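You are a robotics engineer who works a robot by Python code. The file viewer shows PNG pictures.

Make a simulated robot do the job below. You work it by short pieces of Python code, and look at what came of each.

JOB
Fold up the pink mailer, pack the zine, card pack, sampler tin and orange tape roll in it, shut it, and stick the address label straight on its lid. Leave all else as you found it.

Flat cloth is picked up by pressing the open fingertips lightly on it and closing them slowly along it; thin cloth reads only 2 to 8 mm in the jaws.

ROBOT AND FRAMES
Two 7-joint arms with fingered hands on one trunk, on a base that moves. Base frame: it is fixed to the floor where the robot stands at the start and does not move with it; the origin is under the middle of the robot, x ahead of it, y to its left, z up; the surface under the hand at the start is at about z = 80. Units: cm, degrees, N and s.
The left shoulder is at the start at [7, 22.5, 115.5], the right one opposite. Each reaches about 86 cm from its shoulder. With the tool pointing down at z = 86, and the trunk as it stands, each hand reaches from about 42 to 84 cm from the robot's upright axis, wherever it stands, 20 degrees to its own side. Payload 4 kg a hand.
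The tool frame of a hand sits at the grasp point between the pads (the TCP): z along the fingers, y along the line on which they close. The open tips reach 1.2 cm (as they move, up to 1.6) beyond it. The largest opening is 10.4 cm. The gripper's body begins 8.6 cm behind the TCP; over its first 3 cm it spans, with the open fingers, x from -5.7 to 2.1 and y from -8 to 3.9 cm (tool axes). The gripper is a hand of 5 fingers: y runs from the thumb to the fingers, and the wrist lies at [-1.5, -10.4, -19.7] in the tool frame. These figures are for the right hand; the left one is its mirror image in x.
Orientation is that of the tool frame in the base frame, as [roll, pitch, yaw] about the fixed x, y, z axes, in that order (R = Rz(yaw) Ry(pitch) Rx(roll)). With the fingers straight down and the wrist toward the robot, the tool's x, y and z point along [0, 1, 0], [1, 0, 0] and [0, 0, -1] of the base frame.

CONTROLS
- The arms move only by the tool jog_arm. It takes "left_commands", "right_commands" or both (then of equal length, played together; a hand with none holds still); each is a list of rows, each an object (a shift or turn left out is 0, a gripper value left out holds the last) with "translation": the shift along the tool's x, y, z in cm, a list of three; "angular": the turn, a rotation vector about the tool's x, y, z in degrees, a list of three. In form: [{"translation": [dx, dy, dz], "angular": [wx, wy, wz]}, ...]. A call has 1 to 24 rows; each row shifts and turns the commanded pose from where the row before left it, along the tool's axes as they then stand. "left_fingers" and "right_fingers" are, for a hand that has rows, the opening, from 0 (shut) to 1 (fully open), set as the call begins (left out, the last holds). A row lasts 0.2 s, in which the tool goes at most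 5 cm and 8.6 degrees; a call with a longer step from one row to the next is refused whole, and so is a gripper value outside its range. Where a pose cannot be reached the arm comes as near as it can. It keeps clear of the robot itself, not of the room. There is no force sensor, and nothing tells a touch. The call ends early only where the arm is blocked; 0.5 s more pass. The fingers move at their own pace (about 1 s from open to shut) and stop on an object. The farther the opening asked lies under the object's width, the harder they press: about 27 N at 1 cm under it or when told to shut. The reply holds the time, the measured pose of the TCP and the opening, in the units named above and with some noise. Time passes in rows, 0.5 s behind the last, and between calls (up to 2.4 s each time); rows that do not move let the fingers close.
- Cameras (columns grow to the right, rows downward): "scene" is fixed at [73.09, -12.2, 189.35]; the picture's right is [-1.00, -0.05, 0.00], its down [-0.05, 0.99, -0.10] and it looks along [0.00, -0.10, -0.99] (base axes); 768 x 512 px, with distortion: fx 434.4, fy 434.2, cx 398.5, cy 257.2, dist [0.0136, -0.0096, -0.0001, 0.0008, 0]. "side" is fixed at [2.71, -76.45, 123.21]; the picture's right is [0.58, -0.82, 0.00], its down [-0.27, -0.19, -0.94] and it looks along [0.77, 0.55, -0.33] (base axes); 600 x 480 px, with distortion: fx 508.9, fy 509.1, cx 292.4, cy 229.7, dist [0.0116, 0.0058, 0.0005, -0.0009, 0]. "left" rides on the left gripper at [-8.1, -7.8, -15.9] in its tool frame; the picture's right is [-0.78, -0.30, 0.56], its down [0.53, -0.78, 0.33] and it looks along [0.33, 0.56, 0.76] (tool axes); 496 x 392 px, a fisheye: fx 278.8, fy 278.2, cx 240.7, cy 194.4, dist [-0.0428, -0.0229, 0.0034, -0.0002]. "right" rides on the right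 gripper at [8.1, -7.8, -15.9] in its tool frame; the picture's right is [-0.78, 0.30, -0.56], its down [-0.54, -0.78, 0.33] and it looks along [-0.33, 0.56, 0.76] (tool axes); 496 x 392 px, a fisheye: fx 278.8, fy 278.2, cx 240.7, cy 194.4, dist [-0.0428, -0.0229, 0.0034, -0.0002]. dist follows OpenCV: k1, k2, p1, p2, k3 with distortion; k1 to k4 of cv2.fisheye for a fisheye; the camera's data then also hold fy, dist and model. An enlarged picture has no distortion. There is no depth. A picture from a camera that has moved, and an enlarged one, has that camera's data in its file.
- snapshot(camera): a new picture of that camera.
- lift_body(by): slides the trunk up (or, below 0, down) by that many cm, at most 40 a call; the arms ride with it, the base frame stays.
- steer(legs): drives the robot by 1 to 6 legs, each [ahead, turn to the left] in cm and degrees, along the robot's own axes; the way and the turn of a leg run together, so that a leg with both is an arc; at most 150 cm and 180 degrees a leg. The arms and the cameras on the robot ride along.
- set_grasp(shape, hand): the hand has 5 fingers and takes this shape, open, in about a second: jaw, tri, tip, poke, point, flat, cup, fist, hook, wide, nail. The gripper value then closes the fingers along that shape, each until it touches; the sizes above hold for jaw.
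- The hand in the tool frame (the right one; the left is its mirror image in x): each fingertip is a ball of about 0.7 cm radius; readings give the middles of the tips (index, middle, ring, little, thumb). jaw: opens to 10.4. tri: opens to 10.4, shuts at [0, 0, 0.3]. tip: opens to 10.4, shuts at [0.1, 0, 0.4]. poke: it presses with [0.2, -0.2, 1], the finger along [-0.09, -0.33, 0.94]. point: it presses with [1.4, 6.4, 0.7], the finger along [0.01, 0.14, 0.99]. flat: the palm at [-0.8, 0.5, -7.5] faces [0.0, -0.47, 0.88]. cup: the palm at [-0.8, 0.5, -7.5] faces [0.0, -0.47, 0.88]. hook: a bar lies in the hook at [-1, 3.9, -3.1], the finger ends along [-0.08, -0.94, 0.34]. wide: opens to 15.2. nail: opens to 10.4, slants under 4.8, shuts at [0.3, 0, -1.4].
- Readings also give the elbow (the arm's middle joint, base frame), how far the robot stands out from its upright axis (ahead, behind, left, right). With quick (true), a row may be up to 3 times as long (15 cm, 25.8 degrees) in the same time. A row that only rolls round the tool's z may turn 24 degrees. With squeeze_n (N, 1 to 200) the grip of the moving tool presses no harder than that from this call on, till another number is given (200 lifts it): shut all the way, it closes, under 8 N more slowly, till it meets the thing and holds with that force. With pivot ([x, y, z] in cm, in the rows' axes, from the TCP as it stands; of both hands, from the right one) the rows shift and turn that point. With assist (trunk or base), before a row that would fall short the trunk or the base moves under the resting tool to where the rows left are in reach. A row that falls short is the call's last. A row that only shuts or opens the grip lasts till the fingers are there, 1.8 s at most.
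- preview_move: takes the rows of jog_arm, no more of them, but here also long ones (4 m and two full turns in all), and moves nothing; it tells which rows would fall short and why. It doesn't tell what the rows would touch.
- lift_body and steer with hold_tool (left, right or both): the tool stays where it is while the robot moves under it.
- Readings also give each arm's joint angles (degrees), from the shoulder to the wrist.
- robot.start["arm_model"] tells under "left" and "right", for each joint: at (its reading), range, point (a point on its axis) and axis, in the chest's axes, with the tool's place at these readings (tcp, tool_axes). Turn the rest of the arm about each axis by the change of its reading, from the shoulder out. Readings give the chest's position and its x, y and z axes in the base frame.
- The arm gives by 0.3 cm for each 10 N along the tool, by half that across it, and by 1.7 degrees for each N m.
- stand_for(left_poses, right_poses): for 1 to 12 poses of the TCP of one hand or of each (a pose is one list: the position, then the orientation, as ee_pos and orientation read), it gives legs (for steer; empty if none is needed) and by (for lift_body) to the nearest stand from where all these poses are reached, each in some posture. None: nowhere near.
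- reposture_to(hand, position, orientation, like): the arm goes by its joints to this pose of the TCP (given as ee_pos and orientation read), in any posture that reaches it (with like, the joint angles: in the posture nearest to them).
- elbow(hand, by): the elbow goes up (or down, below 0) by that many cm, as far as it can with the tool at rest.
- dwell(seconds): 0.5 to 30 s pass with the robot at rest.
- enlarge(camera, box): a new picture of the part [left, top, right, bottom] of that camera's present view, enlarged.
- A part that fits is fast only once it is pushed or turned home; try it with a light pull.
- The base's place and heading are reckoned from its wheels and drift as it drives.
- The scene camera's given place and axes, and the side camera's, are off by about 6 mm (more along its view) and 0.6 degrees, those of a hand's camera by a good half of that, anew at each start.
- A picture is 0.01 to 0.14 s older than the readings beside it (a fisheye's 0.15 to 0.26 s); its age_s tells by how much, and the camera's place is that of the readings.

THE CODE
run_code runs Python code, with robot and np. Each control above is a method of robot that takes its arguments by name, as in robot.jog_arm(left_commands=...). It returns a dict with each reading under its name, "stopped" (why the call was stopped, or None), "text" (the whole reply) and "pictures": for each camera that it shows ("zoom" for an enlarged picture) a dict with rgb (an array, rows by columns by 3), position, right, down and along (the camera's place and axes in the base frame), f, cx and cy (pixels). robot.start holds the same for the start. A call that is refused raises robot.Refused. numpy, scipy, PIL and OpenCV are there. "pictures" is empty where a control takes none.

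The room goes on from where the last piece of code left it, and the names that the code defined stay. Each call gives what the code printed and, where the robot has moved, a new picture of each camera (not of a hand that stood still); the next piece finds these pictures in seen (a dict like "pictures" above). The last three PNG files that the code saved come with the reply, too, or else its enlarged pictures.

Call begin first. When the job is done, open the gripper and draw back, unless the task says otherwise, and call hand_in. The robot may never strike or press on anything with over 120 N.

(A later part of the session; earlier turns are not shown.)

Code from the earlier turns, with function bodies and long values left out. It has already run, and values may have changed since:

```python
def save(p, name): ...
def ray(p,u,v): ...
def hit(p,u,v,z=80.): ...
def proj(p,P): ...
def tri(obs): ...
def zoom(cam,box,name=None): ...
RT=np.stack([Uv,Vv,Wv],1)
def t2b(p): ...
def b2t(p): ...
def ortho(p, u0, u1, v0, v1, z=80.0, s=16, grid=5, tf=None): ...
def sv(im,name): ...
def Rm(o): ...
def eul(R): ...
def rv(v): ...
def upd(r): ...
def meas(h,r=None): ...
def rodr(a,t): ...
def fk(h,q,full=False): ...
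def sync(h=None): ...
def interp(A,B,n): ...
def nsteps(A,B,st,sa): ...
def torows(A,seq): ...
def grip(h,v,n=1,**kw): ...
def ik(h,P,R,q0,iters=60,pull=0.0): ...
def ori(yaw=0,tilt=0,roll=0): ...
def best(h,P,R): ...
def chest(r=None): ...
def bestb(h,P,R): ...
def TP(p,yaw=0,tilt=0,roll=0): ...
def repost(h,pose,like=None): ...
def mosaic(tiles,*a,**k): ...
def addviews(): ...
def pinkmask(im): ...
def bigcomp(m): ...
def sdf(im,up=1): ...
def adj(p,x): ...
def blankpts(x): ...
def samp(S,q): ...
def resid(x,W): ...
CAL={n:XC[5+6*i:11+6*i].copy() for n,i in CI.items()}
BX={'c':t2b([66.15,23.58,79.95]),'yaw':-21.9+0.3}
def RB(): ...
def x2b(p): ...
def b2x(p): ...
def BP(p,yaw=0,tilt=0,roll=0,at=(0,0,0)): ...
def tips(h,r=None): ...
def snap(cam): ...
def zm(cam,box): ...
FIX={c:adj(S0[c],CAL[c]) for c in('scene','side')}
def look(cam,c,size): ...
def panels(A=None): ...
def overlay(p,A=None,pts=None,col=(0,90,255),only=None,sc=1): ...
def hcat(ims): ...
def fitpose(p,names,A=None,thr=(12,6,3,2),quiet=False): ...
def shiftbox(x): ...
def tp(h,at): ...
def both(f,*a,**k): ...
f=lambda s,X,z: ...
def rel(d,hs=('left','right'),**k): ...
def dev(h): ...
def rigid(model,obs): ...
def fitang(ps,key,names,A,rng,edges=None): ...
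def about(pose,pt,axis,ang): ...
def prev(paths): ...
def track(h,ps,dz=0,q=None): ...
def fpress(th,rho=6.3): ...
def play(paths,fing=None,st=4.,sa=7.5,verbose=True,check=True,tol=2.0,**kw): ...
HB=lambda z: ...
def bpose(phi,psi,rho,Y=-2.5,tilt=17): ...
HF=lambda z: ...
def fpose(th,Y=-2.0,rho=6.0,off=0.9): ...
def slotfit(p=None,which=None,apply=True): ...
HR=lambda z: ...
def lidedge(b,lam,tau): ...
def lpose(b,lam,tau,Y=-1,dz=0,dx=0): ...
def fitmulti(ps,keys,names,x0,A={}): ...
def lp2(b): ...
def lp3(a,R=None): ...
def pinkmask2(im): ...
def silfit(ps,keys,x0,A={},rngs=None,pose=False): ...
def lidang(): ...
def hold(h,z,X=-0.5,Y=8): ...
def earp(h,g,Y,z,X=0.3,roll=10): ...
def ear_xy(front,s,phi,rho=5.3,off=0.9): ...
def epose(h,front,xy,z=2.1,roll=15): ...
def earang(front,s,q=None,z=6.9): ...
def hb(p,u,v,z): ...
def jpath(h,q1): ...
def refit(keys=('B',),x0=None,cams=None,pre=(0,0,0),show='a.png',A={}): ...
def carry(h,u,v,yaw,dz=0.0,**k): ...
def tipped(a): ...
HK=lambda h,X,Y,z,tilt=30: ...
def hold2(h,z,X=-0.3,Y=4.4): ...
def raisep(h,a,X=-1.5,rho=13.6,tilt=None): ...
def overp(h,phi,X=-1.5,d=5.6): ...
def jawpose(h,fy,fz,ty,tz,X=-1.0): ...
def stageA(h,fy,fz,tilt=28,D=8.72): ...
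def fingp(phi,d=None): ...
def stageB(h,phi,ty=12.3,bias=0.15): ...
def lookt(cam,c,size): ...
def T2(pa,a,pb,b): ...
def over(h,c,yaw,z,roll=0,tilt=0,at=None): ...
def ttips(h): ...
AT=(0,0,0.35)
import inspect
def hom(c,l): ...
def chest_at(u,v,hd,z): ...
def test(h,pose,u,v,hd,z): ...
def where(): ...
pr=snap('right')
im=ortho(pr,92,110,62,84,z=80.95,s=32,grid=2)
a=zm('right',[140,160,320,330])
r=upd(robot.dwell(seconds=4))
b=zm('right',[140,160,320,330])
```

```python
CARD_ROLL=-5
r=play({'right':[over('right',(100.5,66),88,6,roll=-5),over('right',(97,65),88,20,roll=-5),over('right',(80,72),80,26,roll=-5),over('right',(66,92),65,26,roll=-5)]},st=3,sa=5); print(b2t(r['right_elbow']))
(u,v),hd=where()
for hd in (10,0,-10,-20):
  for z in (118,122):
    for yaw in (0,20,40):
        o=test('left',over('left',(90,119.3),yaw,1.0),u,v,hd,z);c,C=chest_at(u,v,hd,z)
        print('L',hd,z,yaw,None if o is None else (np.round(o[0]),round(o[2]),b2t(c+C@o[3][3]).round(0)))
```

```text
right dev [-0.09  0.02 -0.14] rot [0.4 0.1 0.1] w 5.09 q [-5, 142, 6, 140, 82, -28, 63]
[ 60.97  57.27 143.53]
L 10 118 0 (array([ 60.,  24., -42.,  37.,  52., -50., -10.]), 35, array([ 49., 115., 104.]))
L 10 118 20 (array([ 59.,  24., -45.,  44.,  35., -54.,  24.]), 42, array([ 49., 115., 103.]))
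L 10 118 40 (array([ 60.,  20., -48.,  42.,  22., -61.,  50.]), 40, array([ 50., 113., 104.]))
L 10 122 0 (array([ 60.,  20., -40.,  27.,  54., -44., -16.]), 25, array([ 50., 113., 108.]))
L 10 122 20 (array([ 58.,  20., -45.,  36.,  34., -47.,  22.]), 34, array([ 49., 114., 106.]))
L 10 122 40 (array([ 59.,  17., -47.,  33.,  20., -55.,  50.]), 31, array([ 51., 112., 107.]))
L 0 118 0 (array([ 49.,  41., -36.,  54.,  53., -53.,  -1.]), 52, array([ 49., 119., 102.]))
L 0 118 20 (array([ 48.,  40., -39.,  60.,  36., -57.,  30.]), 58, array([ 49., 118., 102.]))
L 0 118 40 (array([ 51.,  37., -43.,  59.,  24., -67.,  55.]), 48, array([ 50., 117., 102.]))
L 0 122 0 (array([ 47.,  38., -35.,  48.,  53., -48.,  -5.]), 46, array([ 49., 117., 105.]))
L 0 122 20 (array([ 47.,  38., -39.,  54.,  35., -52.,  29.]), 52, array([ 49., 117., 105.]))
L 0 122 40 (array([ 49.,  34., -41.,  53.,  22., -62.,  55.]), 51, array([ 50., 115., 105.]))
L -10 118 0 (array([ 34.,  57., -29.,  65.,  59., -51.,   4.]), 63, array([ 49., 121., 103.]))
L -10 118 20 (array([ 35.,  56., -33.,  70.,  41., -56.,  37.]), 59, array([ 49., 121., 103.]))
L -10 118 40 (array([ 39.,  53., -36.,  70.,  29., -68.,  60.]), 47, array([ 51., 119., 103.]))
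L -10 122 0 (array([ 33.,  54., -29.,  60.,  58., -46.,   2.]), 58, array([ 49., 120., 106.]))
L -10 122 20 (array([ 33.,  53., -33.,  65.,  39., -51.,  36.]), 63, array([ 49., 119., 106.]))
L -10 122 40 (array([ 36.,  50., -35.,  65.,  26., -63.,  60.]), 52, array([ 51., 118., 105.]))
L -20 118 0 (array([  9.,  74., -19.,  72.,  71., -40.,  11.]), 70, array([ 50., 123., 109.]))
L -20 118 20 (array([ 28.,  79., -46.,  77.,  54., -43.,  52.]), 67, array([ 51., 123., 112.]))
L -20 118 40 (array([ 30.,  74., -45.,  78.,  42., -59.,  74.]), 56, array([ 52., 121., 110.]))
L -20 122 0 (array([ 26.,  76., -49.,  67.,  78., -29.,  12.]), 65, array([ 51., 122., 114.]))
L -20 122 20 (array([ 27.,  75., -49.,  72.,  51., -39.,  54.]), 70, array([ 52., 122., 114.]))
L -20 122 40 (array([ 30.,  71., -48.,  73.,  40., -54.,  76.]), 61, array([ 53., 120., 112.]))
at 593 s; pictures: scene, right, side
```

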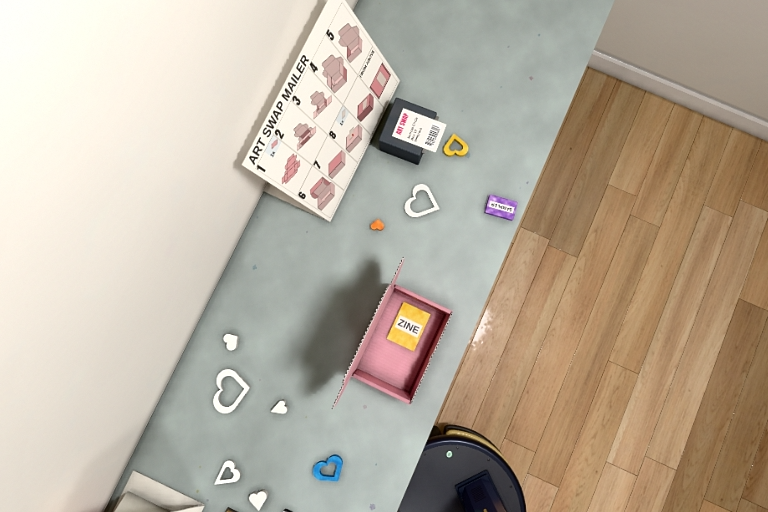

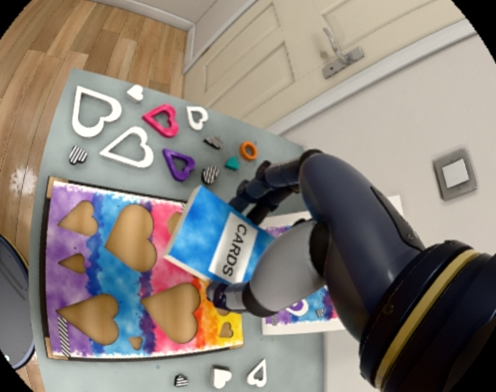

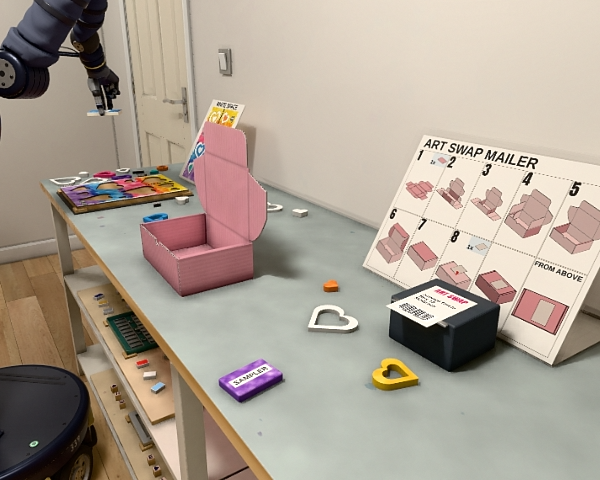

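```python
r=upd(robot.steer(legs=[[0,-54]])); sync(); print(where(), r['right_width'])
r=upd(robot.set_grasp(shape='tri',hand='left')); sync()
print(ttips('left').round(1),ttips('right').round(1),r['left_joint angles'],eul(meas('left')[1]))
pl=snap('left'); sv(ortho(pl,70,112,95,135,z=81.5,s=16,grid=2),'a.png')
```

```text
(array([20.67, 75.37]), -3.7) 5.11
[[ 71.1  94.   30.6]
 [ 72.   95.6  30.5]
 [ 69.7 101.1  36.3]
 [ 70.5 101.9  37.1]
 [ 64.5 103.8  30.7]] [[63.1 49.5 25.7]
 [63.7 47.7 25.9]
 [60.2 46.  32.9]
 [60.3 44.9 33.5]
 [56.7 47.5 25.9]] [58.2, 62.4, -24.4, 115.2, 94.3, -92.2, -2.9] [-179.9    0.1   15.2]
at 597 s; pictures: scene, right, left, side, a.png
```

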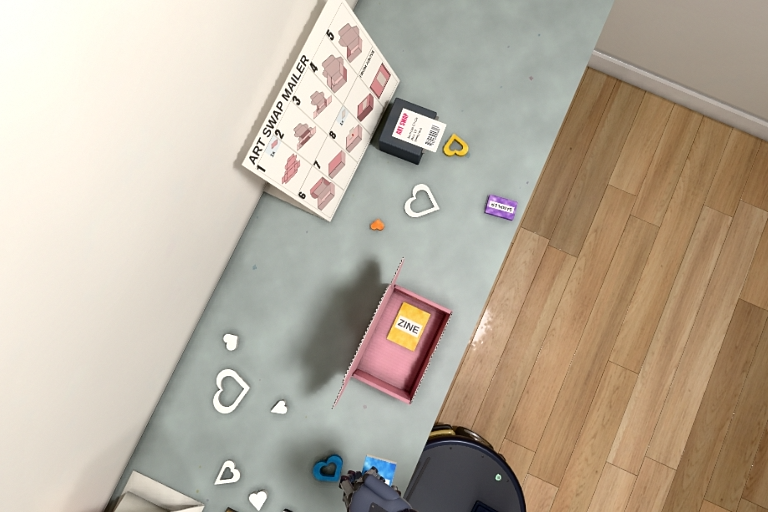

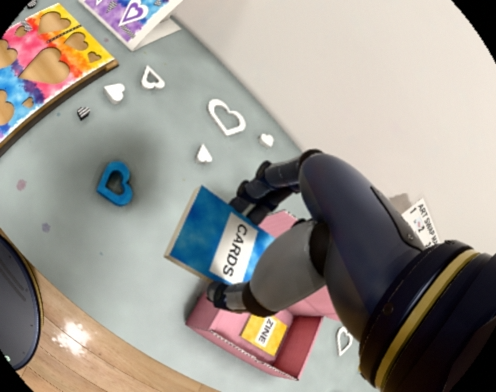

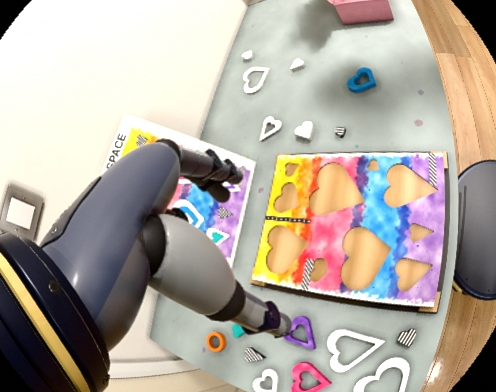

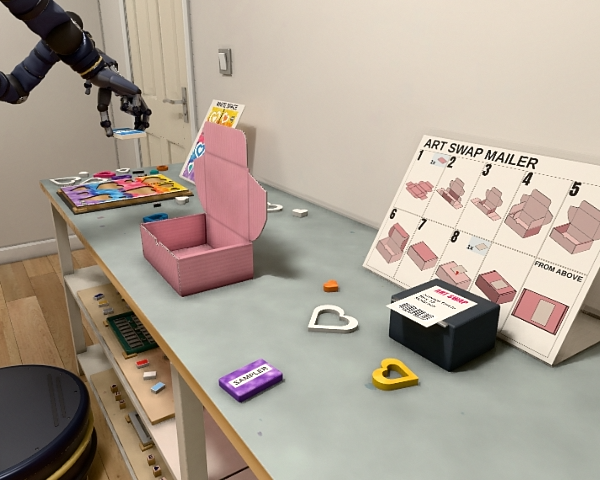

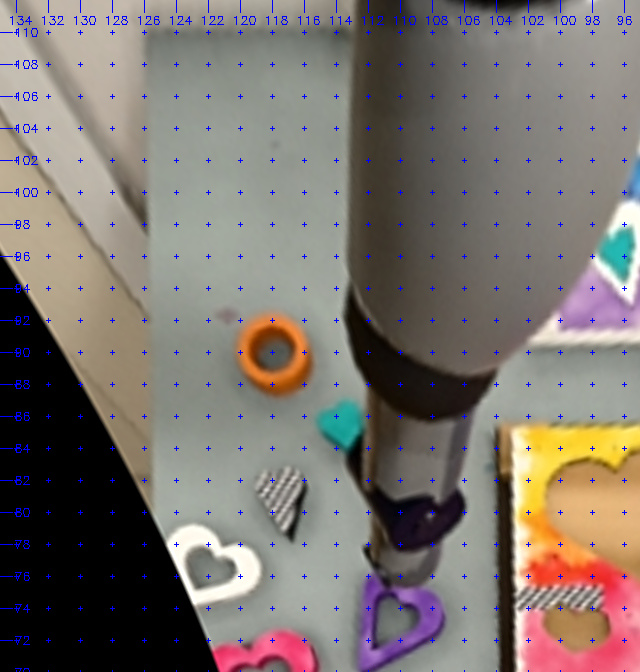

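```python
r=play({'left':[over('left',(84,116),-5,20),over('left',(90,118),-5,10)]},fing={'left':0.62}); print(b2t(r['left_elbow']))
pl=snap('left'); sv(ortho(pl,80,100,108,128,z=81.5,s=32,grid=2),'a.png'); PT1=pl
sv(lookt('left',(90,118,81),12)['rgb'],'b.png')
```

```text
left dev [0.12 0.01 0.09] rot [ 0.1 -0.3 -0.1] w 6.54 q [50, 50, -33, 66, 58, -63, -1]
[ 48.7  120.84 105.28]
at 600 s; pictures: scene, left, side, a.png, b.png
```

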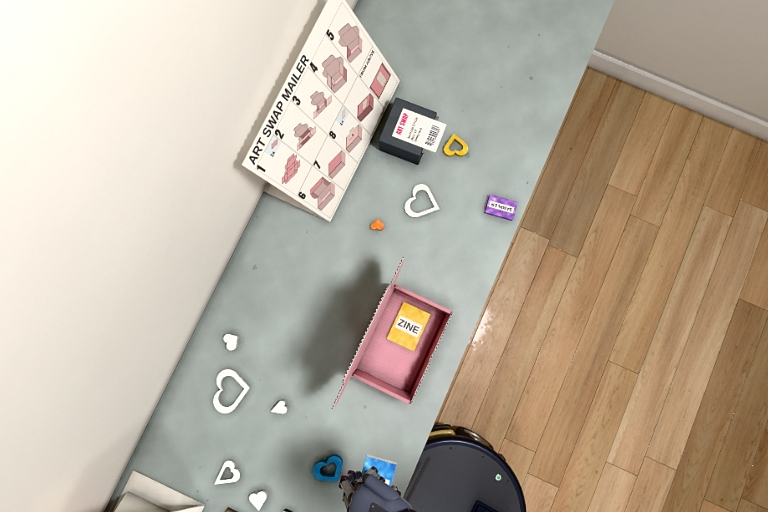

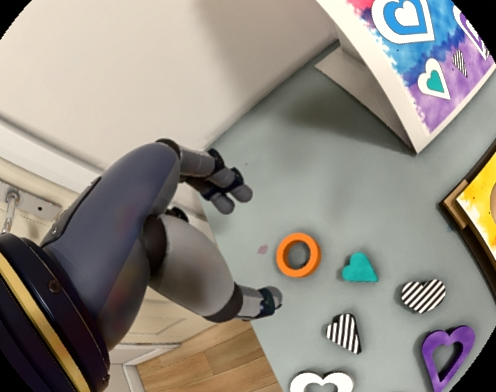

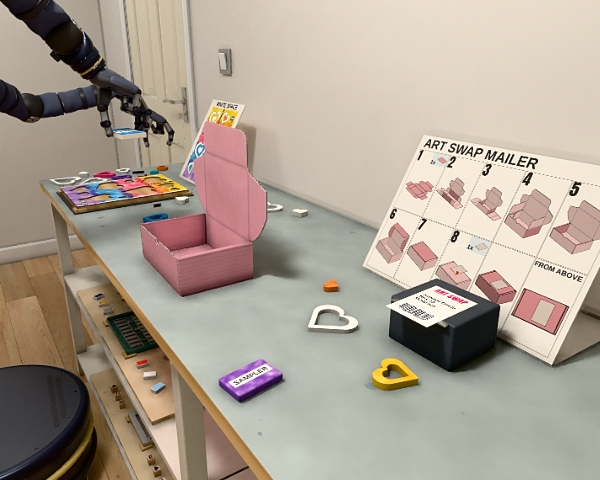

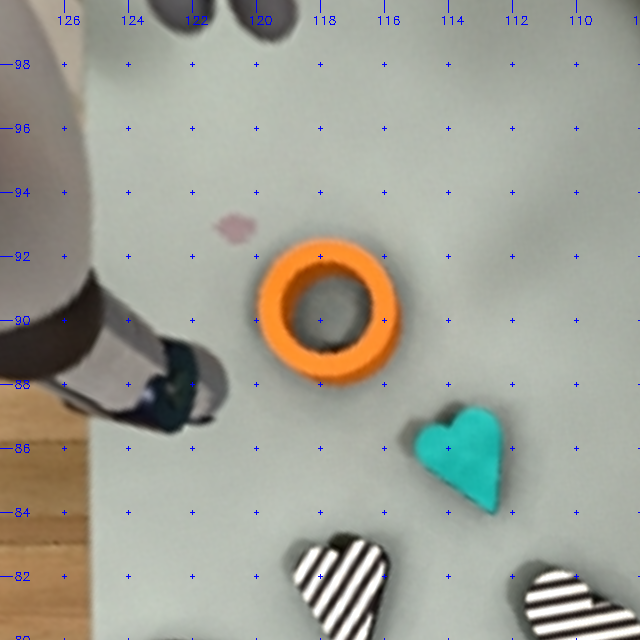

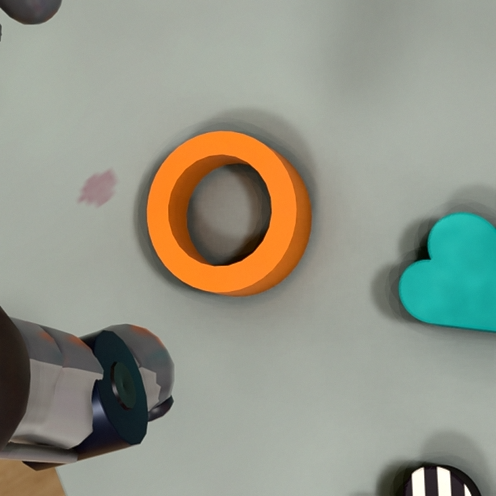

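```python
r=play({'left':[over('left',(90.35,117.85),-5,4)]},fing={'left':0.56},st=2)
pl=snap('left'); sv(ortho(pl,80,100,108,128,z=81.45,s=32,grid=2),'a.png'); print(ttips('left').round(2))
r=play({'left':[over('left',(90.35,117.85),-5,0.95)]},st=1); print(ttips('left').round(2))
r=grip('left',0.0,8,squeeze_n=10); print(r['left_width'],ttips('left').round(2))
r=play({'left':[over('left',(90.35,117.85),-5,5)]},st=0.9); print(r['left_width'])
```

```text
left dev [ 0.05  0.04 -0.02] rot [-0.  -0.3 -0.1] w 5.84 q [47, 47, -33, 60, 58, -56, -4]
[[ 93.91 116.8    3.92]
 [ 94.19 118.41   3.98]
 [ 89.91 120.43   9.79]
 [ 89.92 121.65  10.54]
 [ 86.75 118.19   4.04]]
left dev [-0.01  0.02  0.09] rot [-0.1 -0.2 -0.2] w 5.84 q [45, 46, -33, 57, 58, -53, -6]
[[ 93.85 116.78   0.97]
 [ 94.13 118.39   1.03]
 [ 89.86 120.43   6.84]
 [ 89.88 121.65   7.59]
 [ 86.69 118.19   1.11]]
3.6 [[ 92.57 116.73   0.97]
 [ 92.87 118.49   1.03]
 [ 90.01 120.5    7.84]
 [ 90.22 121.63   8.37]
 [ 87.64 118.07   1.08]]
left dev [0.14 0.07 0.14] rot [-0.1 -0.2  0. ] w 3.6 q [48, 48, -35, 61, 58, -57, -3]
3.6
at 607 s; pictures: scene, left, side, a.png
```

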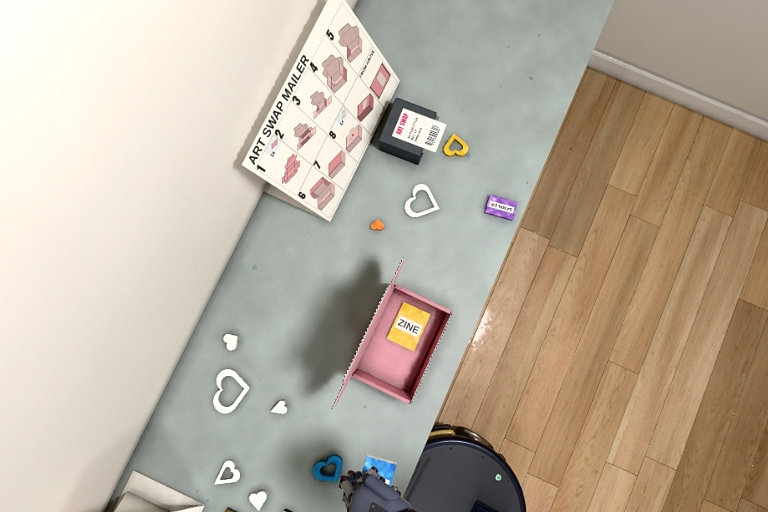

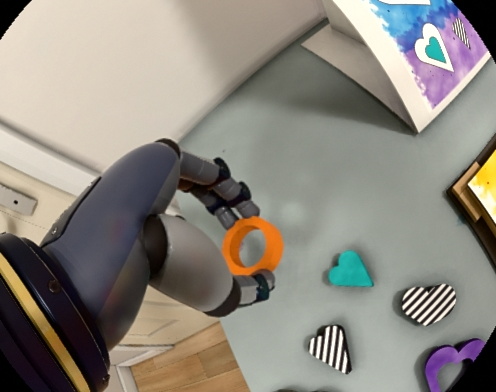

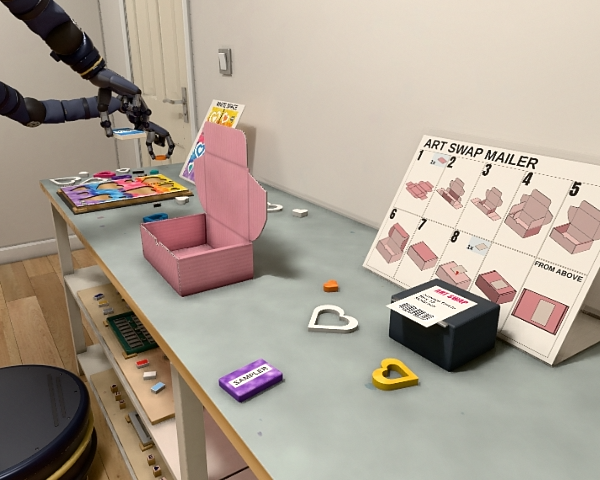

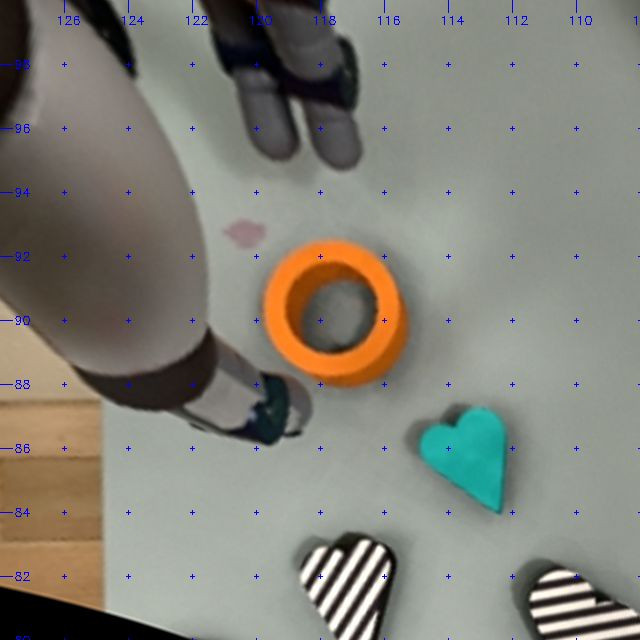

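```python
r=play({'left':[over('left',(88,117),-5,14),over('left',(68,100),-10,24)]},st=3,sa=5)
r=upd(robot.lift_body(by=15)); sync()
print(ttips('left').round(1),ttips('right').round(1),b2t(r['left_elbow']),b2t(r['right_elbow']))
r=upd(robot.steer(legs=[[-5,0]])); sync(); print(where())
(u,v),hd=where()
r=upd(robot.steer(legs=[[0,-89-hd]])); sync(); print(where(),r['left_width'],r['right_width'],b2t(r['left_elbow']))
```

```text
left dev [ 0.01 -0.06 -0.01] rot [ 0.3 -0.2 -0. ] w 3.6 q [47, 66, -26, 132, 64, -93, 44]
[[ 70.1  98.7  38.8]
 [ 70.6 100.4  38.9]
 [ 68.1 102.5  45.8]
 [ 68.1 103.7  46.4]
 [ 65.3 100.4  39. ]] [[63.4 49.5 40.8]
 [63.7 47.7 40.9]
 [60.4 46.  47.9]
 [60.5 44.9 48.6]
 [56.9 47.5 40.9]] [ 43.08 126.38 124.56] [ 28.83  32.33 158.5 ]
(array([15.71, 75.69]), -4.3)
(array([15.77, 75.88]), -88.8) 3.6 5.06 [ 68.54  58.19 124.89]
at 618 s; pictures: scene, right, left, side
```

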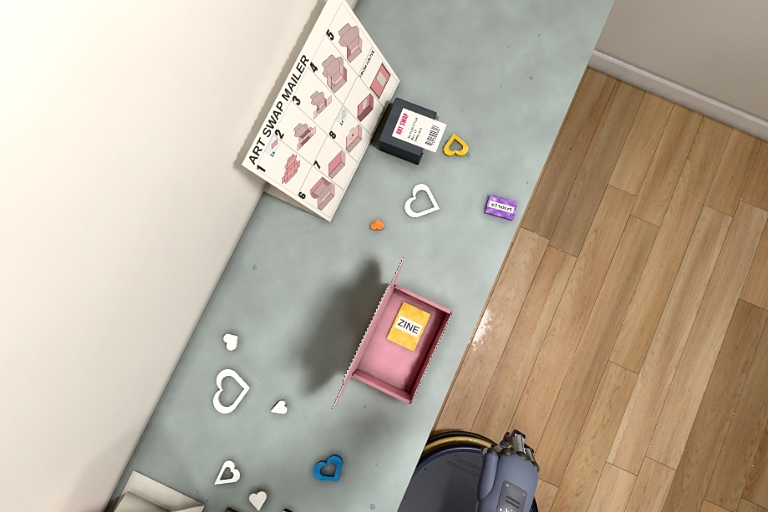

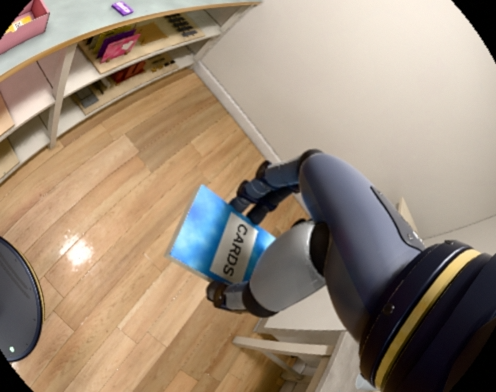

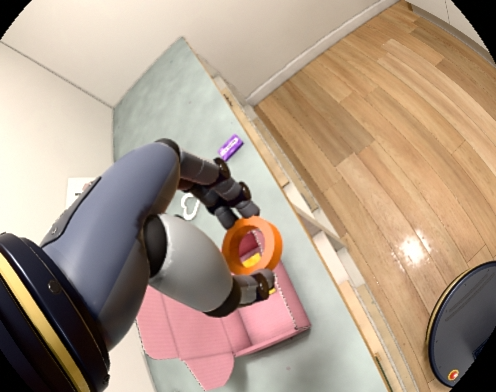

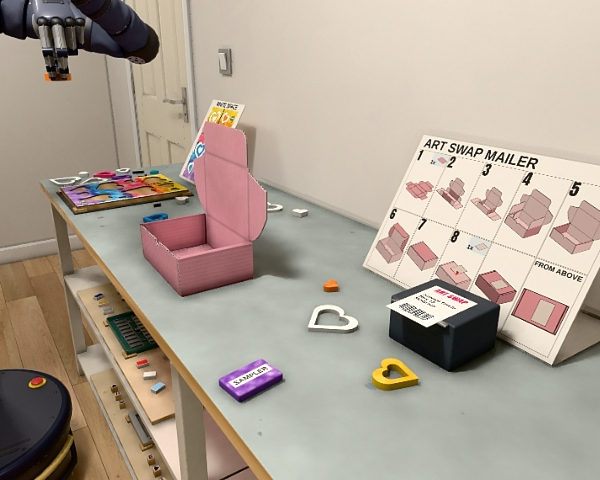

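```python
r=upd(robot.steer(legs=[[51,0]])); sync(); print(where())
(u,v),hd=where()
r=upd(robot.steer(legs=[[0,-1-hd]])); sync(); print(where(),r['left_width'],r['right_width'])
```

```text
(array([16.45, 24.82]), -89.1)
(array([16.52, 24.97]), -0.5) 3.43 5.18
at 626 s; pictures: scene, right, left, side
```

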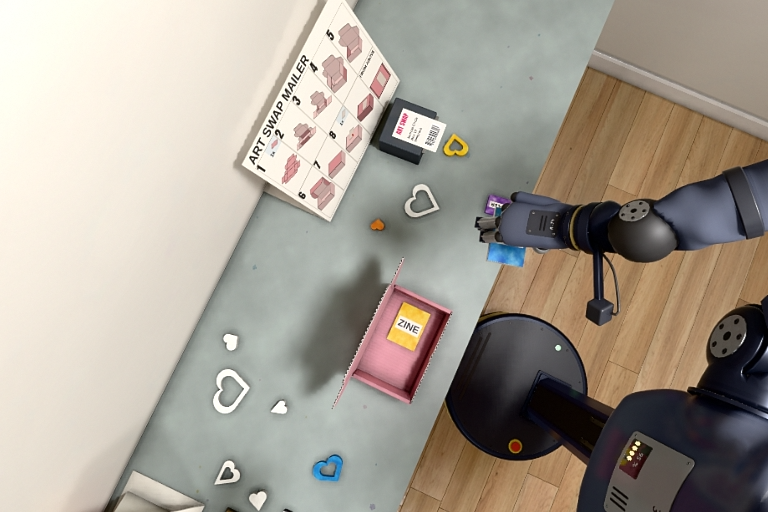

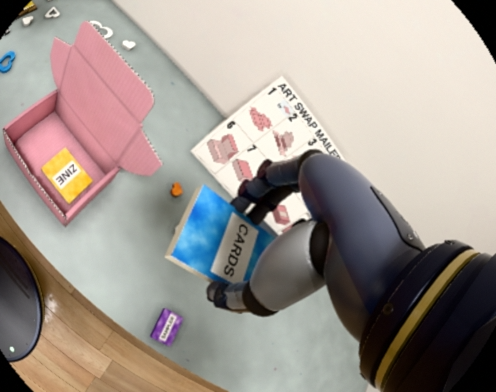

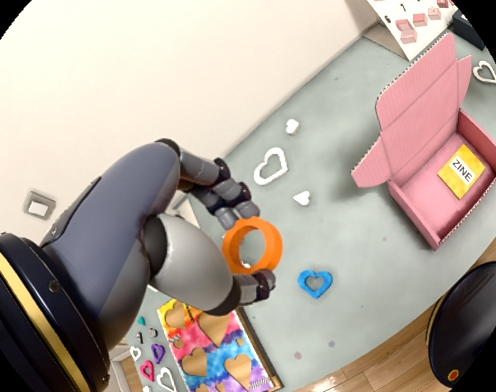

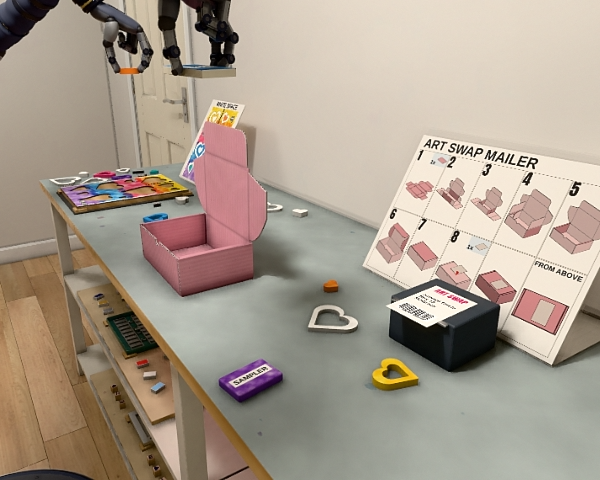

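```python
pr=snap('right');pl=snap('left');ps=snap('scene')
sv(hcat([ortho(pr,50,95,-32,14,z=80.8,s=12),ortho(ps,50,95,-32,14,z=80.8,s=12)]),'a.png')
sv(hcat([ortho(pl,60,110,35,80,z=80.8,s=12),ortho(ps,60,110,35,80,z=80.8,s=12)]),'b.png')
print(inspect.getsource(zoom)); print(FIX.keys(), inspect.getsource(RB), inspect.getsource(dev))
```

```text
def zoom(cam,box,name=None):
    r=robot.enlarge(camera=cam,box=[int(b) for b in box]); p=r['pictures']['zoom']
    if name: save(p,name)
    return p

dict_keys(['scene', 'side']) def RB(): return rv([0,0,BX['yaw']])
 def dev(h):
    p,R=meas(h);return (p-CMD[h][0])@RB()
at 626 s; pictures: a.png, b.png
```

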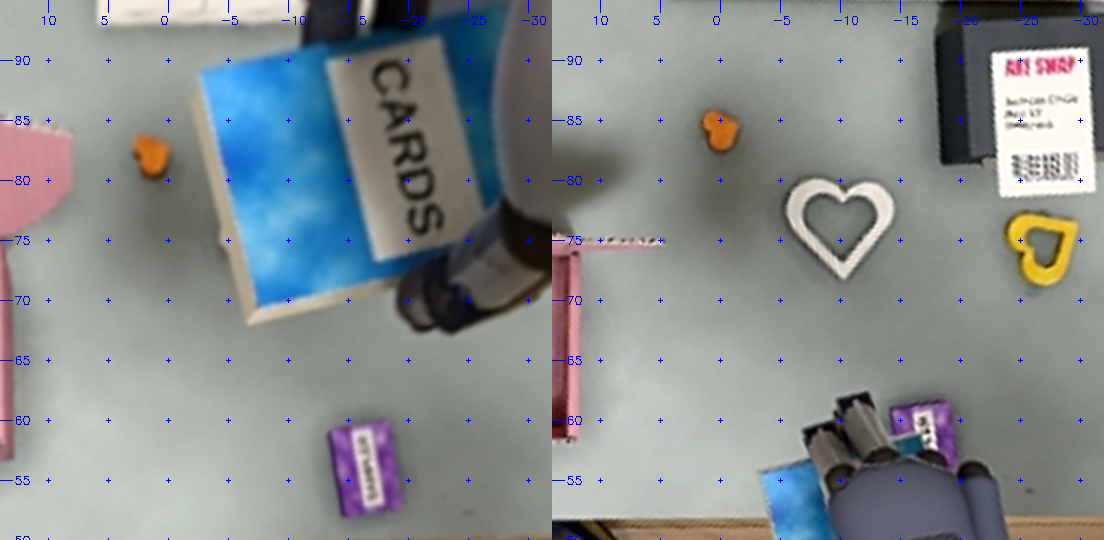

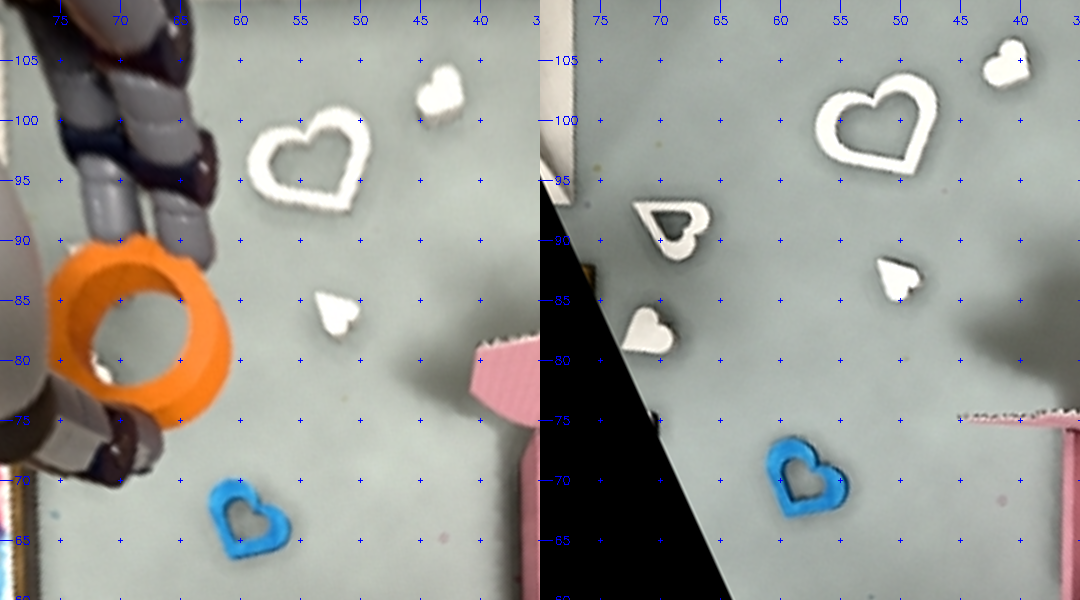

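```python
A_=np.array([(84.1,0.05),(57.6,-17.15),(70.0,57.9),(86.7,50.1),(99.5,52.0),(104.7,41.1)]);B_=np.array([(82.1,1.35),(56.0,-16.4),(66.6,59.4),(83.9,52.0),(96.7,54.4),(102.1,43.4)])
def rigid(A,B):
    a=A-A.mean(0);b=B-B.mean(0);th=np.arctan2((a[:,0]*b[:,1]-a[:,1]*b[:,0]).sum(),(a*b).sum());R=rv([0,0,np.degrees(th)])[:2,:2]
    return np.degrees(th),R,B.mean(0)-R@A.mean(0)
th,R2,t2=rigid(A_,B_);print(th,t2,(A_@R2.T+t2-B_).round(2))
T0=np.zeros(3);DR_=np.eye(3);DT_=np.zeros(3)
def t2b(p): return np.array(p,float)@RT.T+T0
def b2t(p): return (np.array(p,float)-T0)@RT
def fixd(p):
    q=dict(p);q['position']=DR_@np.array(p['position'])+DT_
    for k in('right','down','along'): q[k]=DR_@np.array(p[k])
    return q
def snap(cam):
    p=adj(robot.snapshot(camera=cam)['pictures'][cam],CAL[cam]);return fixd(p) if cam in('scene','side') else p
def zm(cam,box):
    p=adj(zoom(cam,box),CAL[cam]);return fixd(p) if cam in('scene','side') else p
def drift(R,t):
    """world (base-frame) correction p->R p+t applied to all frames"""
    global RT,T0,DR_,DT_
    RT=R@RT;T0=R@T0+t;DR_=R@DR_;DT_=R@DT_+t
    BX['c']=R@BX['c']+t;BX['yaw']+=np.degrees(np.arctan2(R[1,0],R[0,0]))
    for c in('scene','side'): FIX[c]=snap(c)
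Rd=rv([0,0,th]);td=RT@np.r_[t2,0]
drift(Rd,td)
print(BX,b2t(BX['c']),where())
r=play({'right':[BP((-4,-19,25),10,0,-5)],'left':[BP((-4,24,25),-20)]},st=3,sa=5)
print(b2t(r['right_elbow']),b2t(r['left_elbow']))
ps=[look('scene',[0,0,3],85),look('side',[0,-3,8],55),snap('left'),snap('right')]
sv(hcat([overlay(q) for q in ps[:2]]),'a.png');sv(hcat([overlay(q,sc=1.5) for q in ps[2:]]),'b.png')
print(silfit(ps[:2],['B'],[87.5],pose=True));print(silfit(ps[2:],['B'],[87.5],pose=True))
```

```text
1.295435387435946 [-1.82 -0.19] [[ 0.16  0.41]
 [ 0.15  0.36]
 [ 0.25 -0.13]
 [-0.17 -0.15]
 [-0.22 -0.36]
 [-0.17 -0.14]]
{'c': array([68.88, -0.77, 79.95]), 'yaw': np.float64(-21.203391990222023)} [66.56 23.68 79.95] (array([18.9 , 24.75]), -0.5)
right dev [ 0.03 -0.17 -0.06] rot [0.1 0.1 0.2] w 5.13 q [-57, 139, 32, 135, 35, -52, 103]
left dev [0.19 0.04 0.08] rot [ 0.1 -0.1 -0.1] w 3.43 q [25, 70, -36, 134, 48, -66, 38]
[ 46.56 -19.62 145.24] [ 34.4   77.13 121.98]
{'B': 87.5, 'pose': array([ 0.  , -0.07, -0.02])}
{'B': 87.0, 'pose': array([-0.06, -0.66, -0.47])}
at 628 s; pictures: scene, right, left, side, a.png, b.png
```

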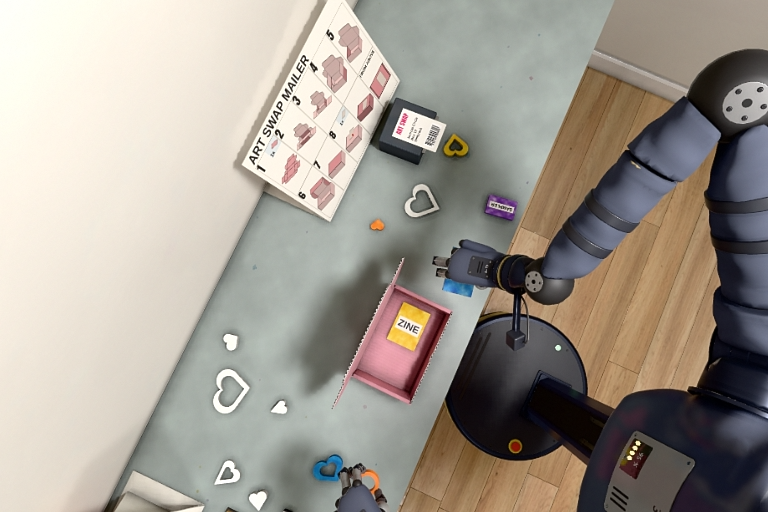

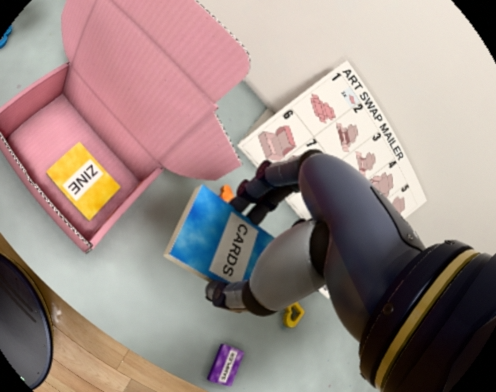

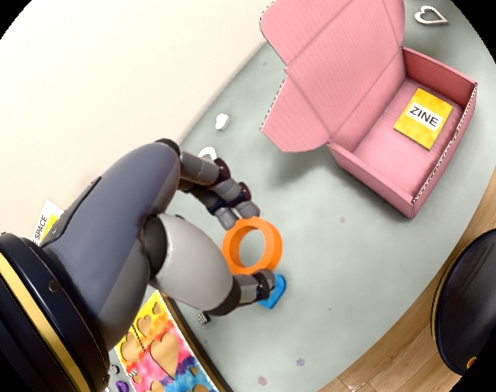

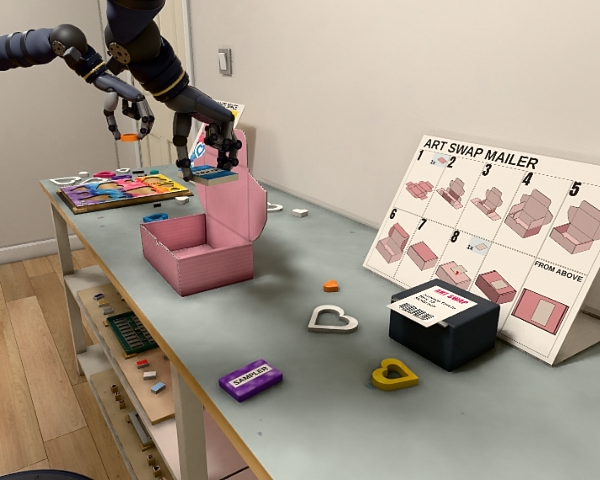

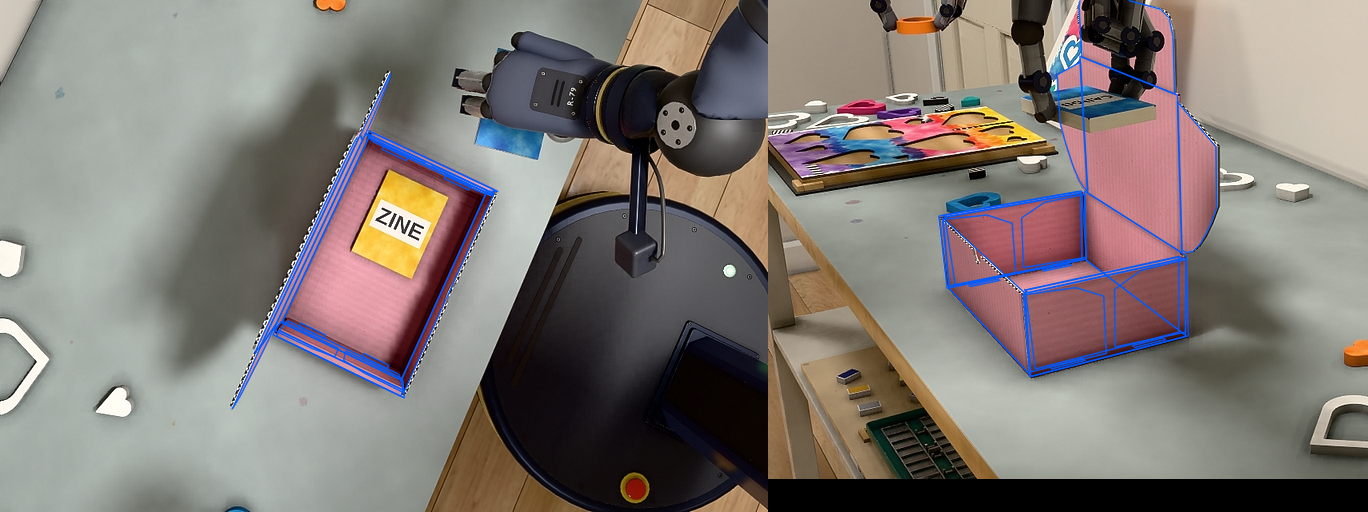

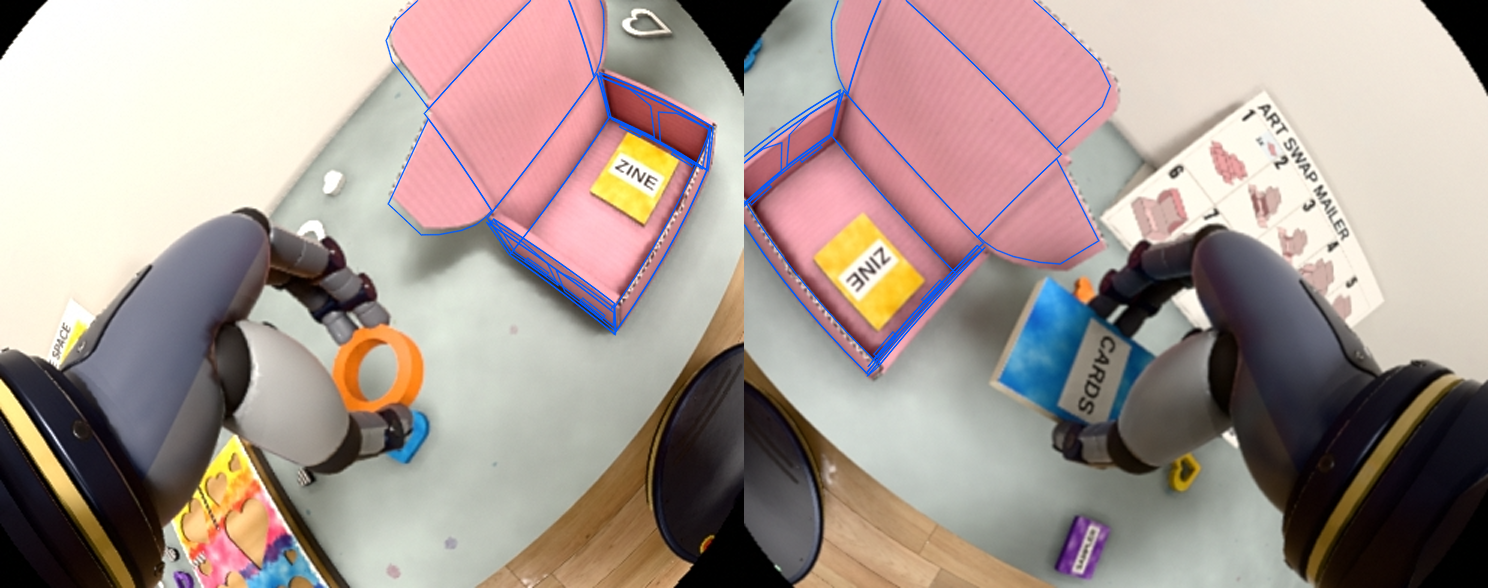

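```python
def drift_box(x):
    R=rv([0,0,x[2]]);c=BX['c'].copy();c2=x2b([x[0],x[1],0]);drift(R,c2-R@c)
drift_box([-0.06,-0.66,-0.47])
r=upd(robot.elbow(hand='right',by=-22)); sync('right'); print(r['right_joint angles'],b2t(r['right_elbow']),r['right_width'])
ps=[look('scene',[0,0,3],85),look('side',[0,-3,8],55),snap('left'),snap('right')]
print(silfit(ps[:2],['B'],[87.5],pose=True));print(silfit(ps[2:],['B'],[87.5],pose=True))
a=look('side',tips('right')[[0,4]].mean(0),22);b=look('side',tips('left')[[0,4]].mean(0),22);c=look('scene',tips('right')[[0,4]].mean(0),25)
sv(hcat([overlay(a,pts=tips('right'),only=[]),overlay(b,pts=tips('left'),only=[])]),'a.png'); sv(overlay(c,pts=tips('right'),only=[]),'b.png')
```

```text
[-65.5, 131.6, 42.7, 135.0, 37.2, -58.1, 92.9] [ 45.96 -22.37 141.18] 5.13
{'B': 87.5, 'pose': array([ 0.  , -0.07, -0.02])}
{'B': 87.1, 'pose': array([ 0.16,  0.22, -0.08])}
at 629 s; pictures: scene, side, a.png, b.png
```

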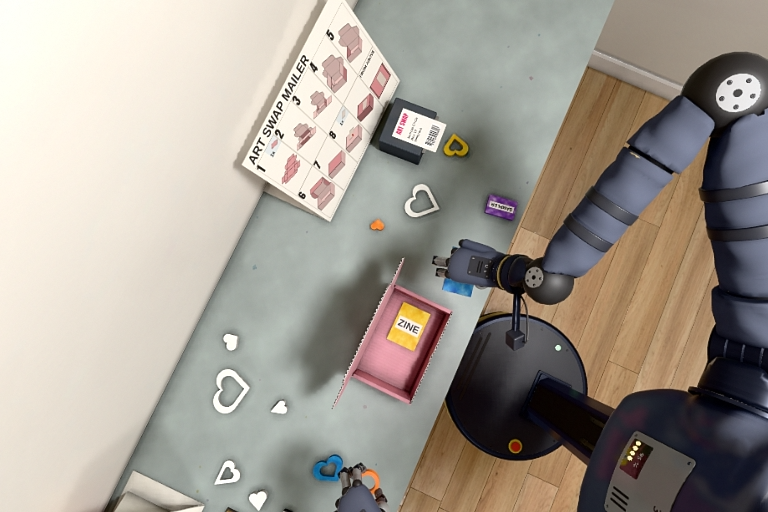

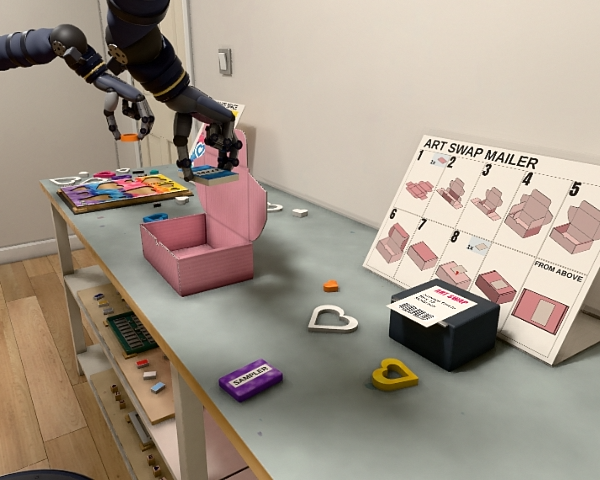

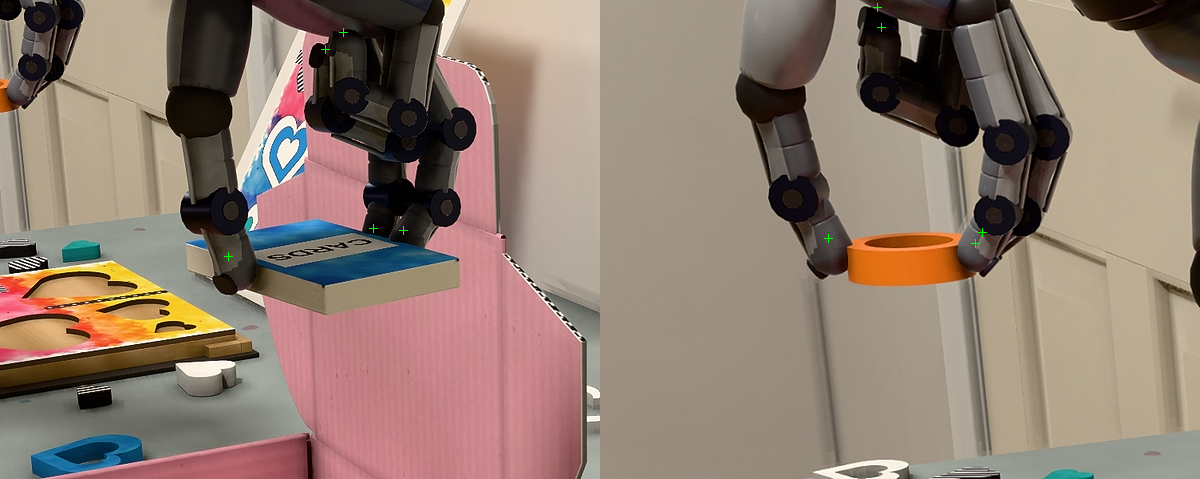

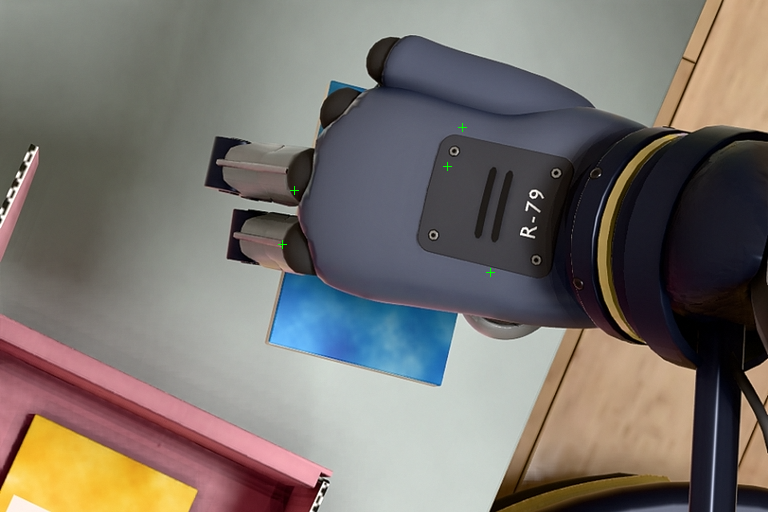

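```python
P1=[BP((-1,-12,16),4,0,-5,AT),BP((0.3,-3.0,13),0,0,-5,AT),BP((0.3,-3.0,5),0,0,-5,AT)]
prev({'right':P1+[BP((0.3,-3.0,2.0),0,0,-5,AT)]})
r=play({'right':P1},st=2.5,sa=5); print(tips('right').round(2))
sv(hcat([overlay(look('side',[0,-3,6],35),only=[]),overlay(snap('left'),only=[])]),'a.png')
```

```text
right hand would fall short: row 1, 2, 3, 4 (row 1: joint 1, 2 at its end (1 is at the shoulder); short by 6.4 cm and 4.0 degrees; another posture of the arm reaches the last pose; with assist the robot looks for a place from which the rows are in reach)
right fingertips at the last pose, as now bent (base frame): [[70.9, -4.6, 81.9], [70.3, -6.3, 82.1], [66.6, -5.9, 89.1], [66.1, -6.9, 89.8], [64.4, -2.9, 82.1]]
right hand would fall short: row 3, 4, 5, 6, 7, 8, 9, 10, 11, 12, 13 (row 3: joint 1, 2 at its end (1 is at the shoulder); short by 2.1 cm and 1.0 degrees; another posture of the arm reaches the last pose; with assist the robot looks for a place from which the rows are in reach)
right fingertips at the last pose, as now bent (base frame): [[70.9, -4.6, 84.9], [70.3, -6.3, 85.1], [66.6, -5.9, 92.1], [66.0, -7.0, 92.8], [64.4, -2.9, 85.1]]
Traceback (most recent call last):
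  File "code113", line 3, in <module>
    r=play({'right':P1},st=2.5,sa=5); print(tips('right').round(2))
  File "code25", line 12, in play
    if not t.startswith('every row is in reach'): print(t);raise RuntimeError('preview')
                                                           ^^^^^^^^^^^^^^^^^^^^^^^^^^^^^
RuntimeError: preview
at 629 s; pictures: scene, side
```

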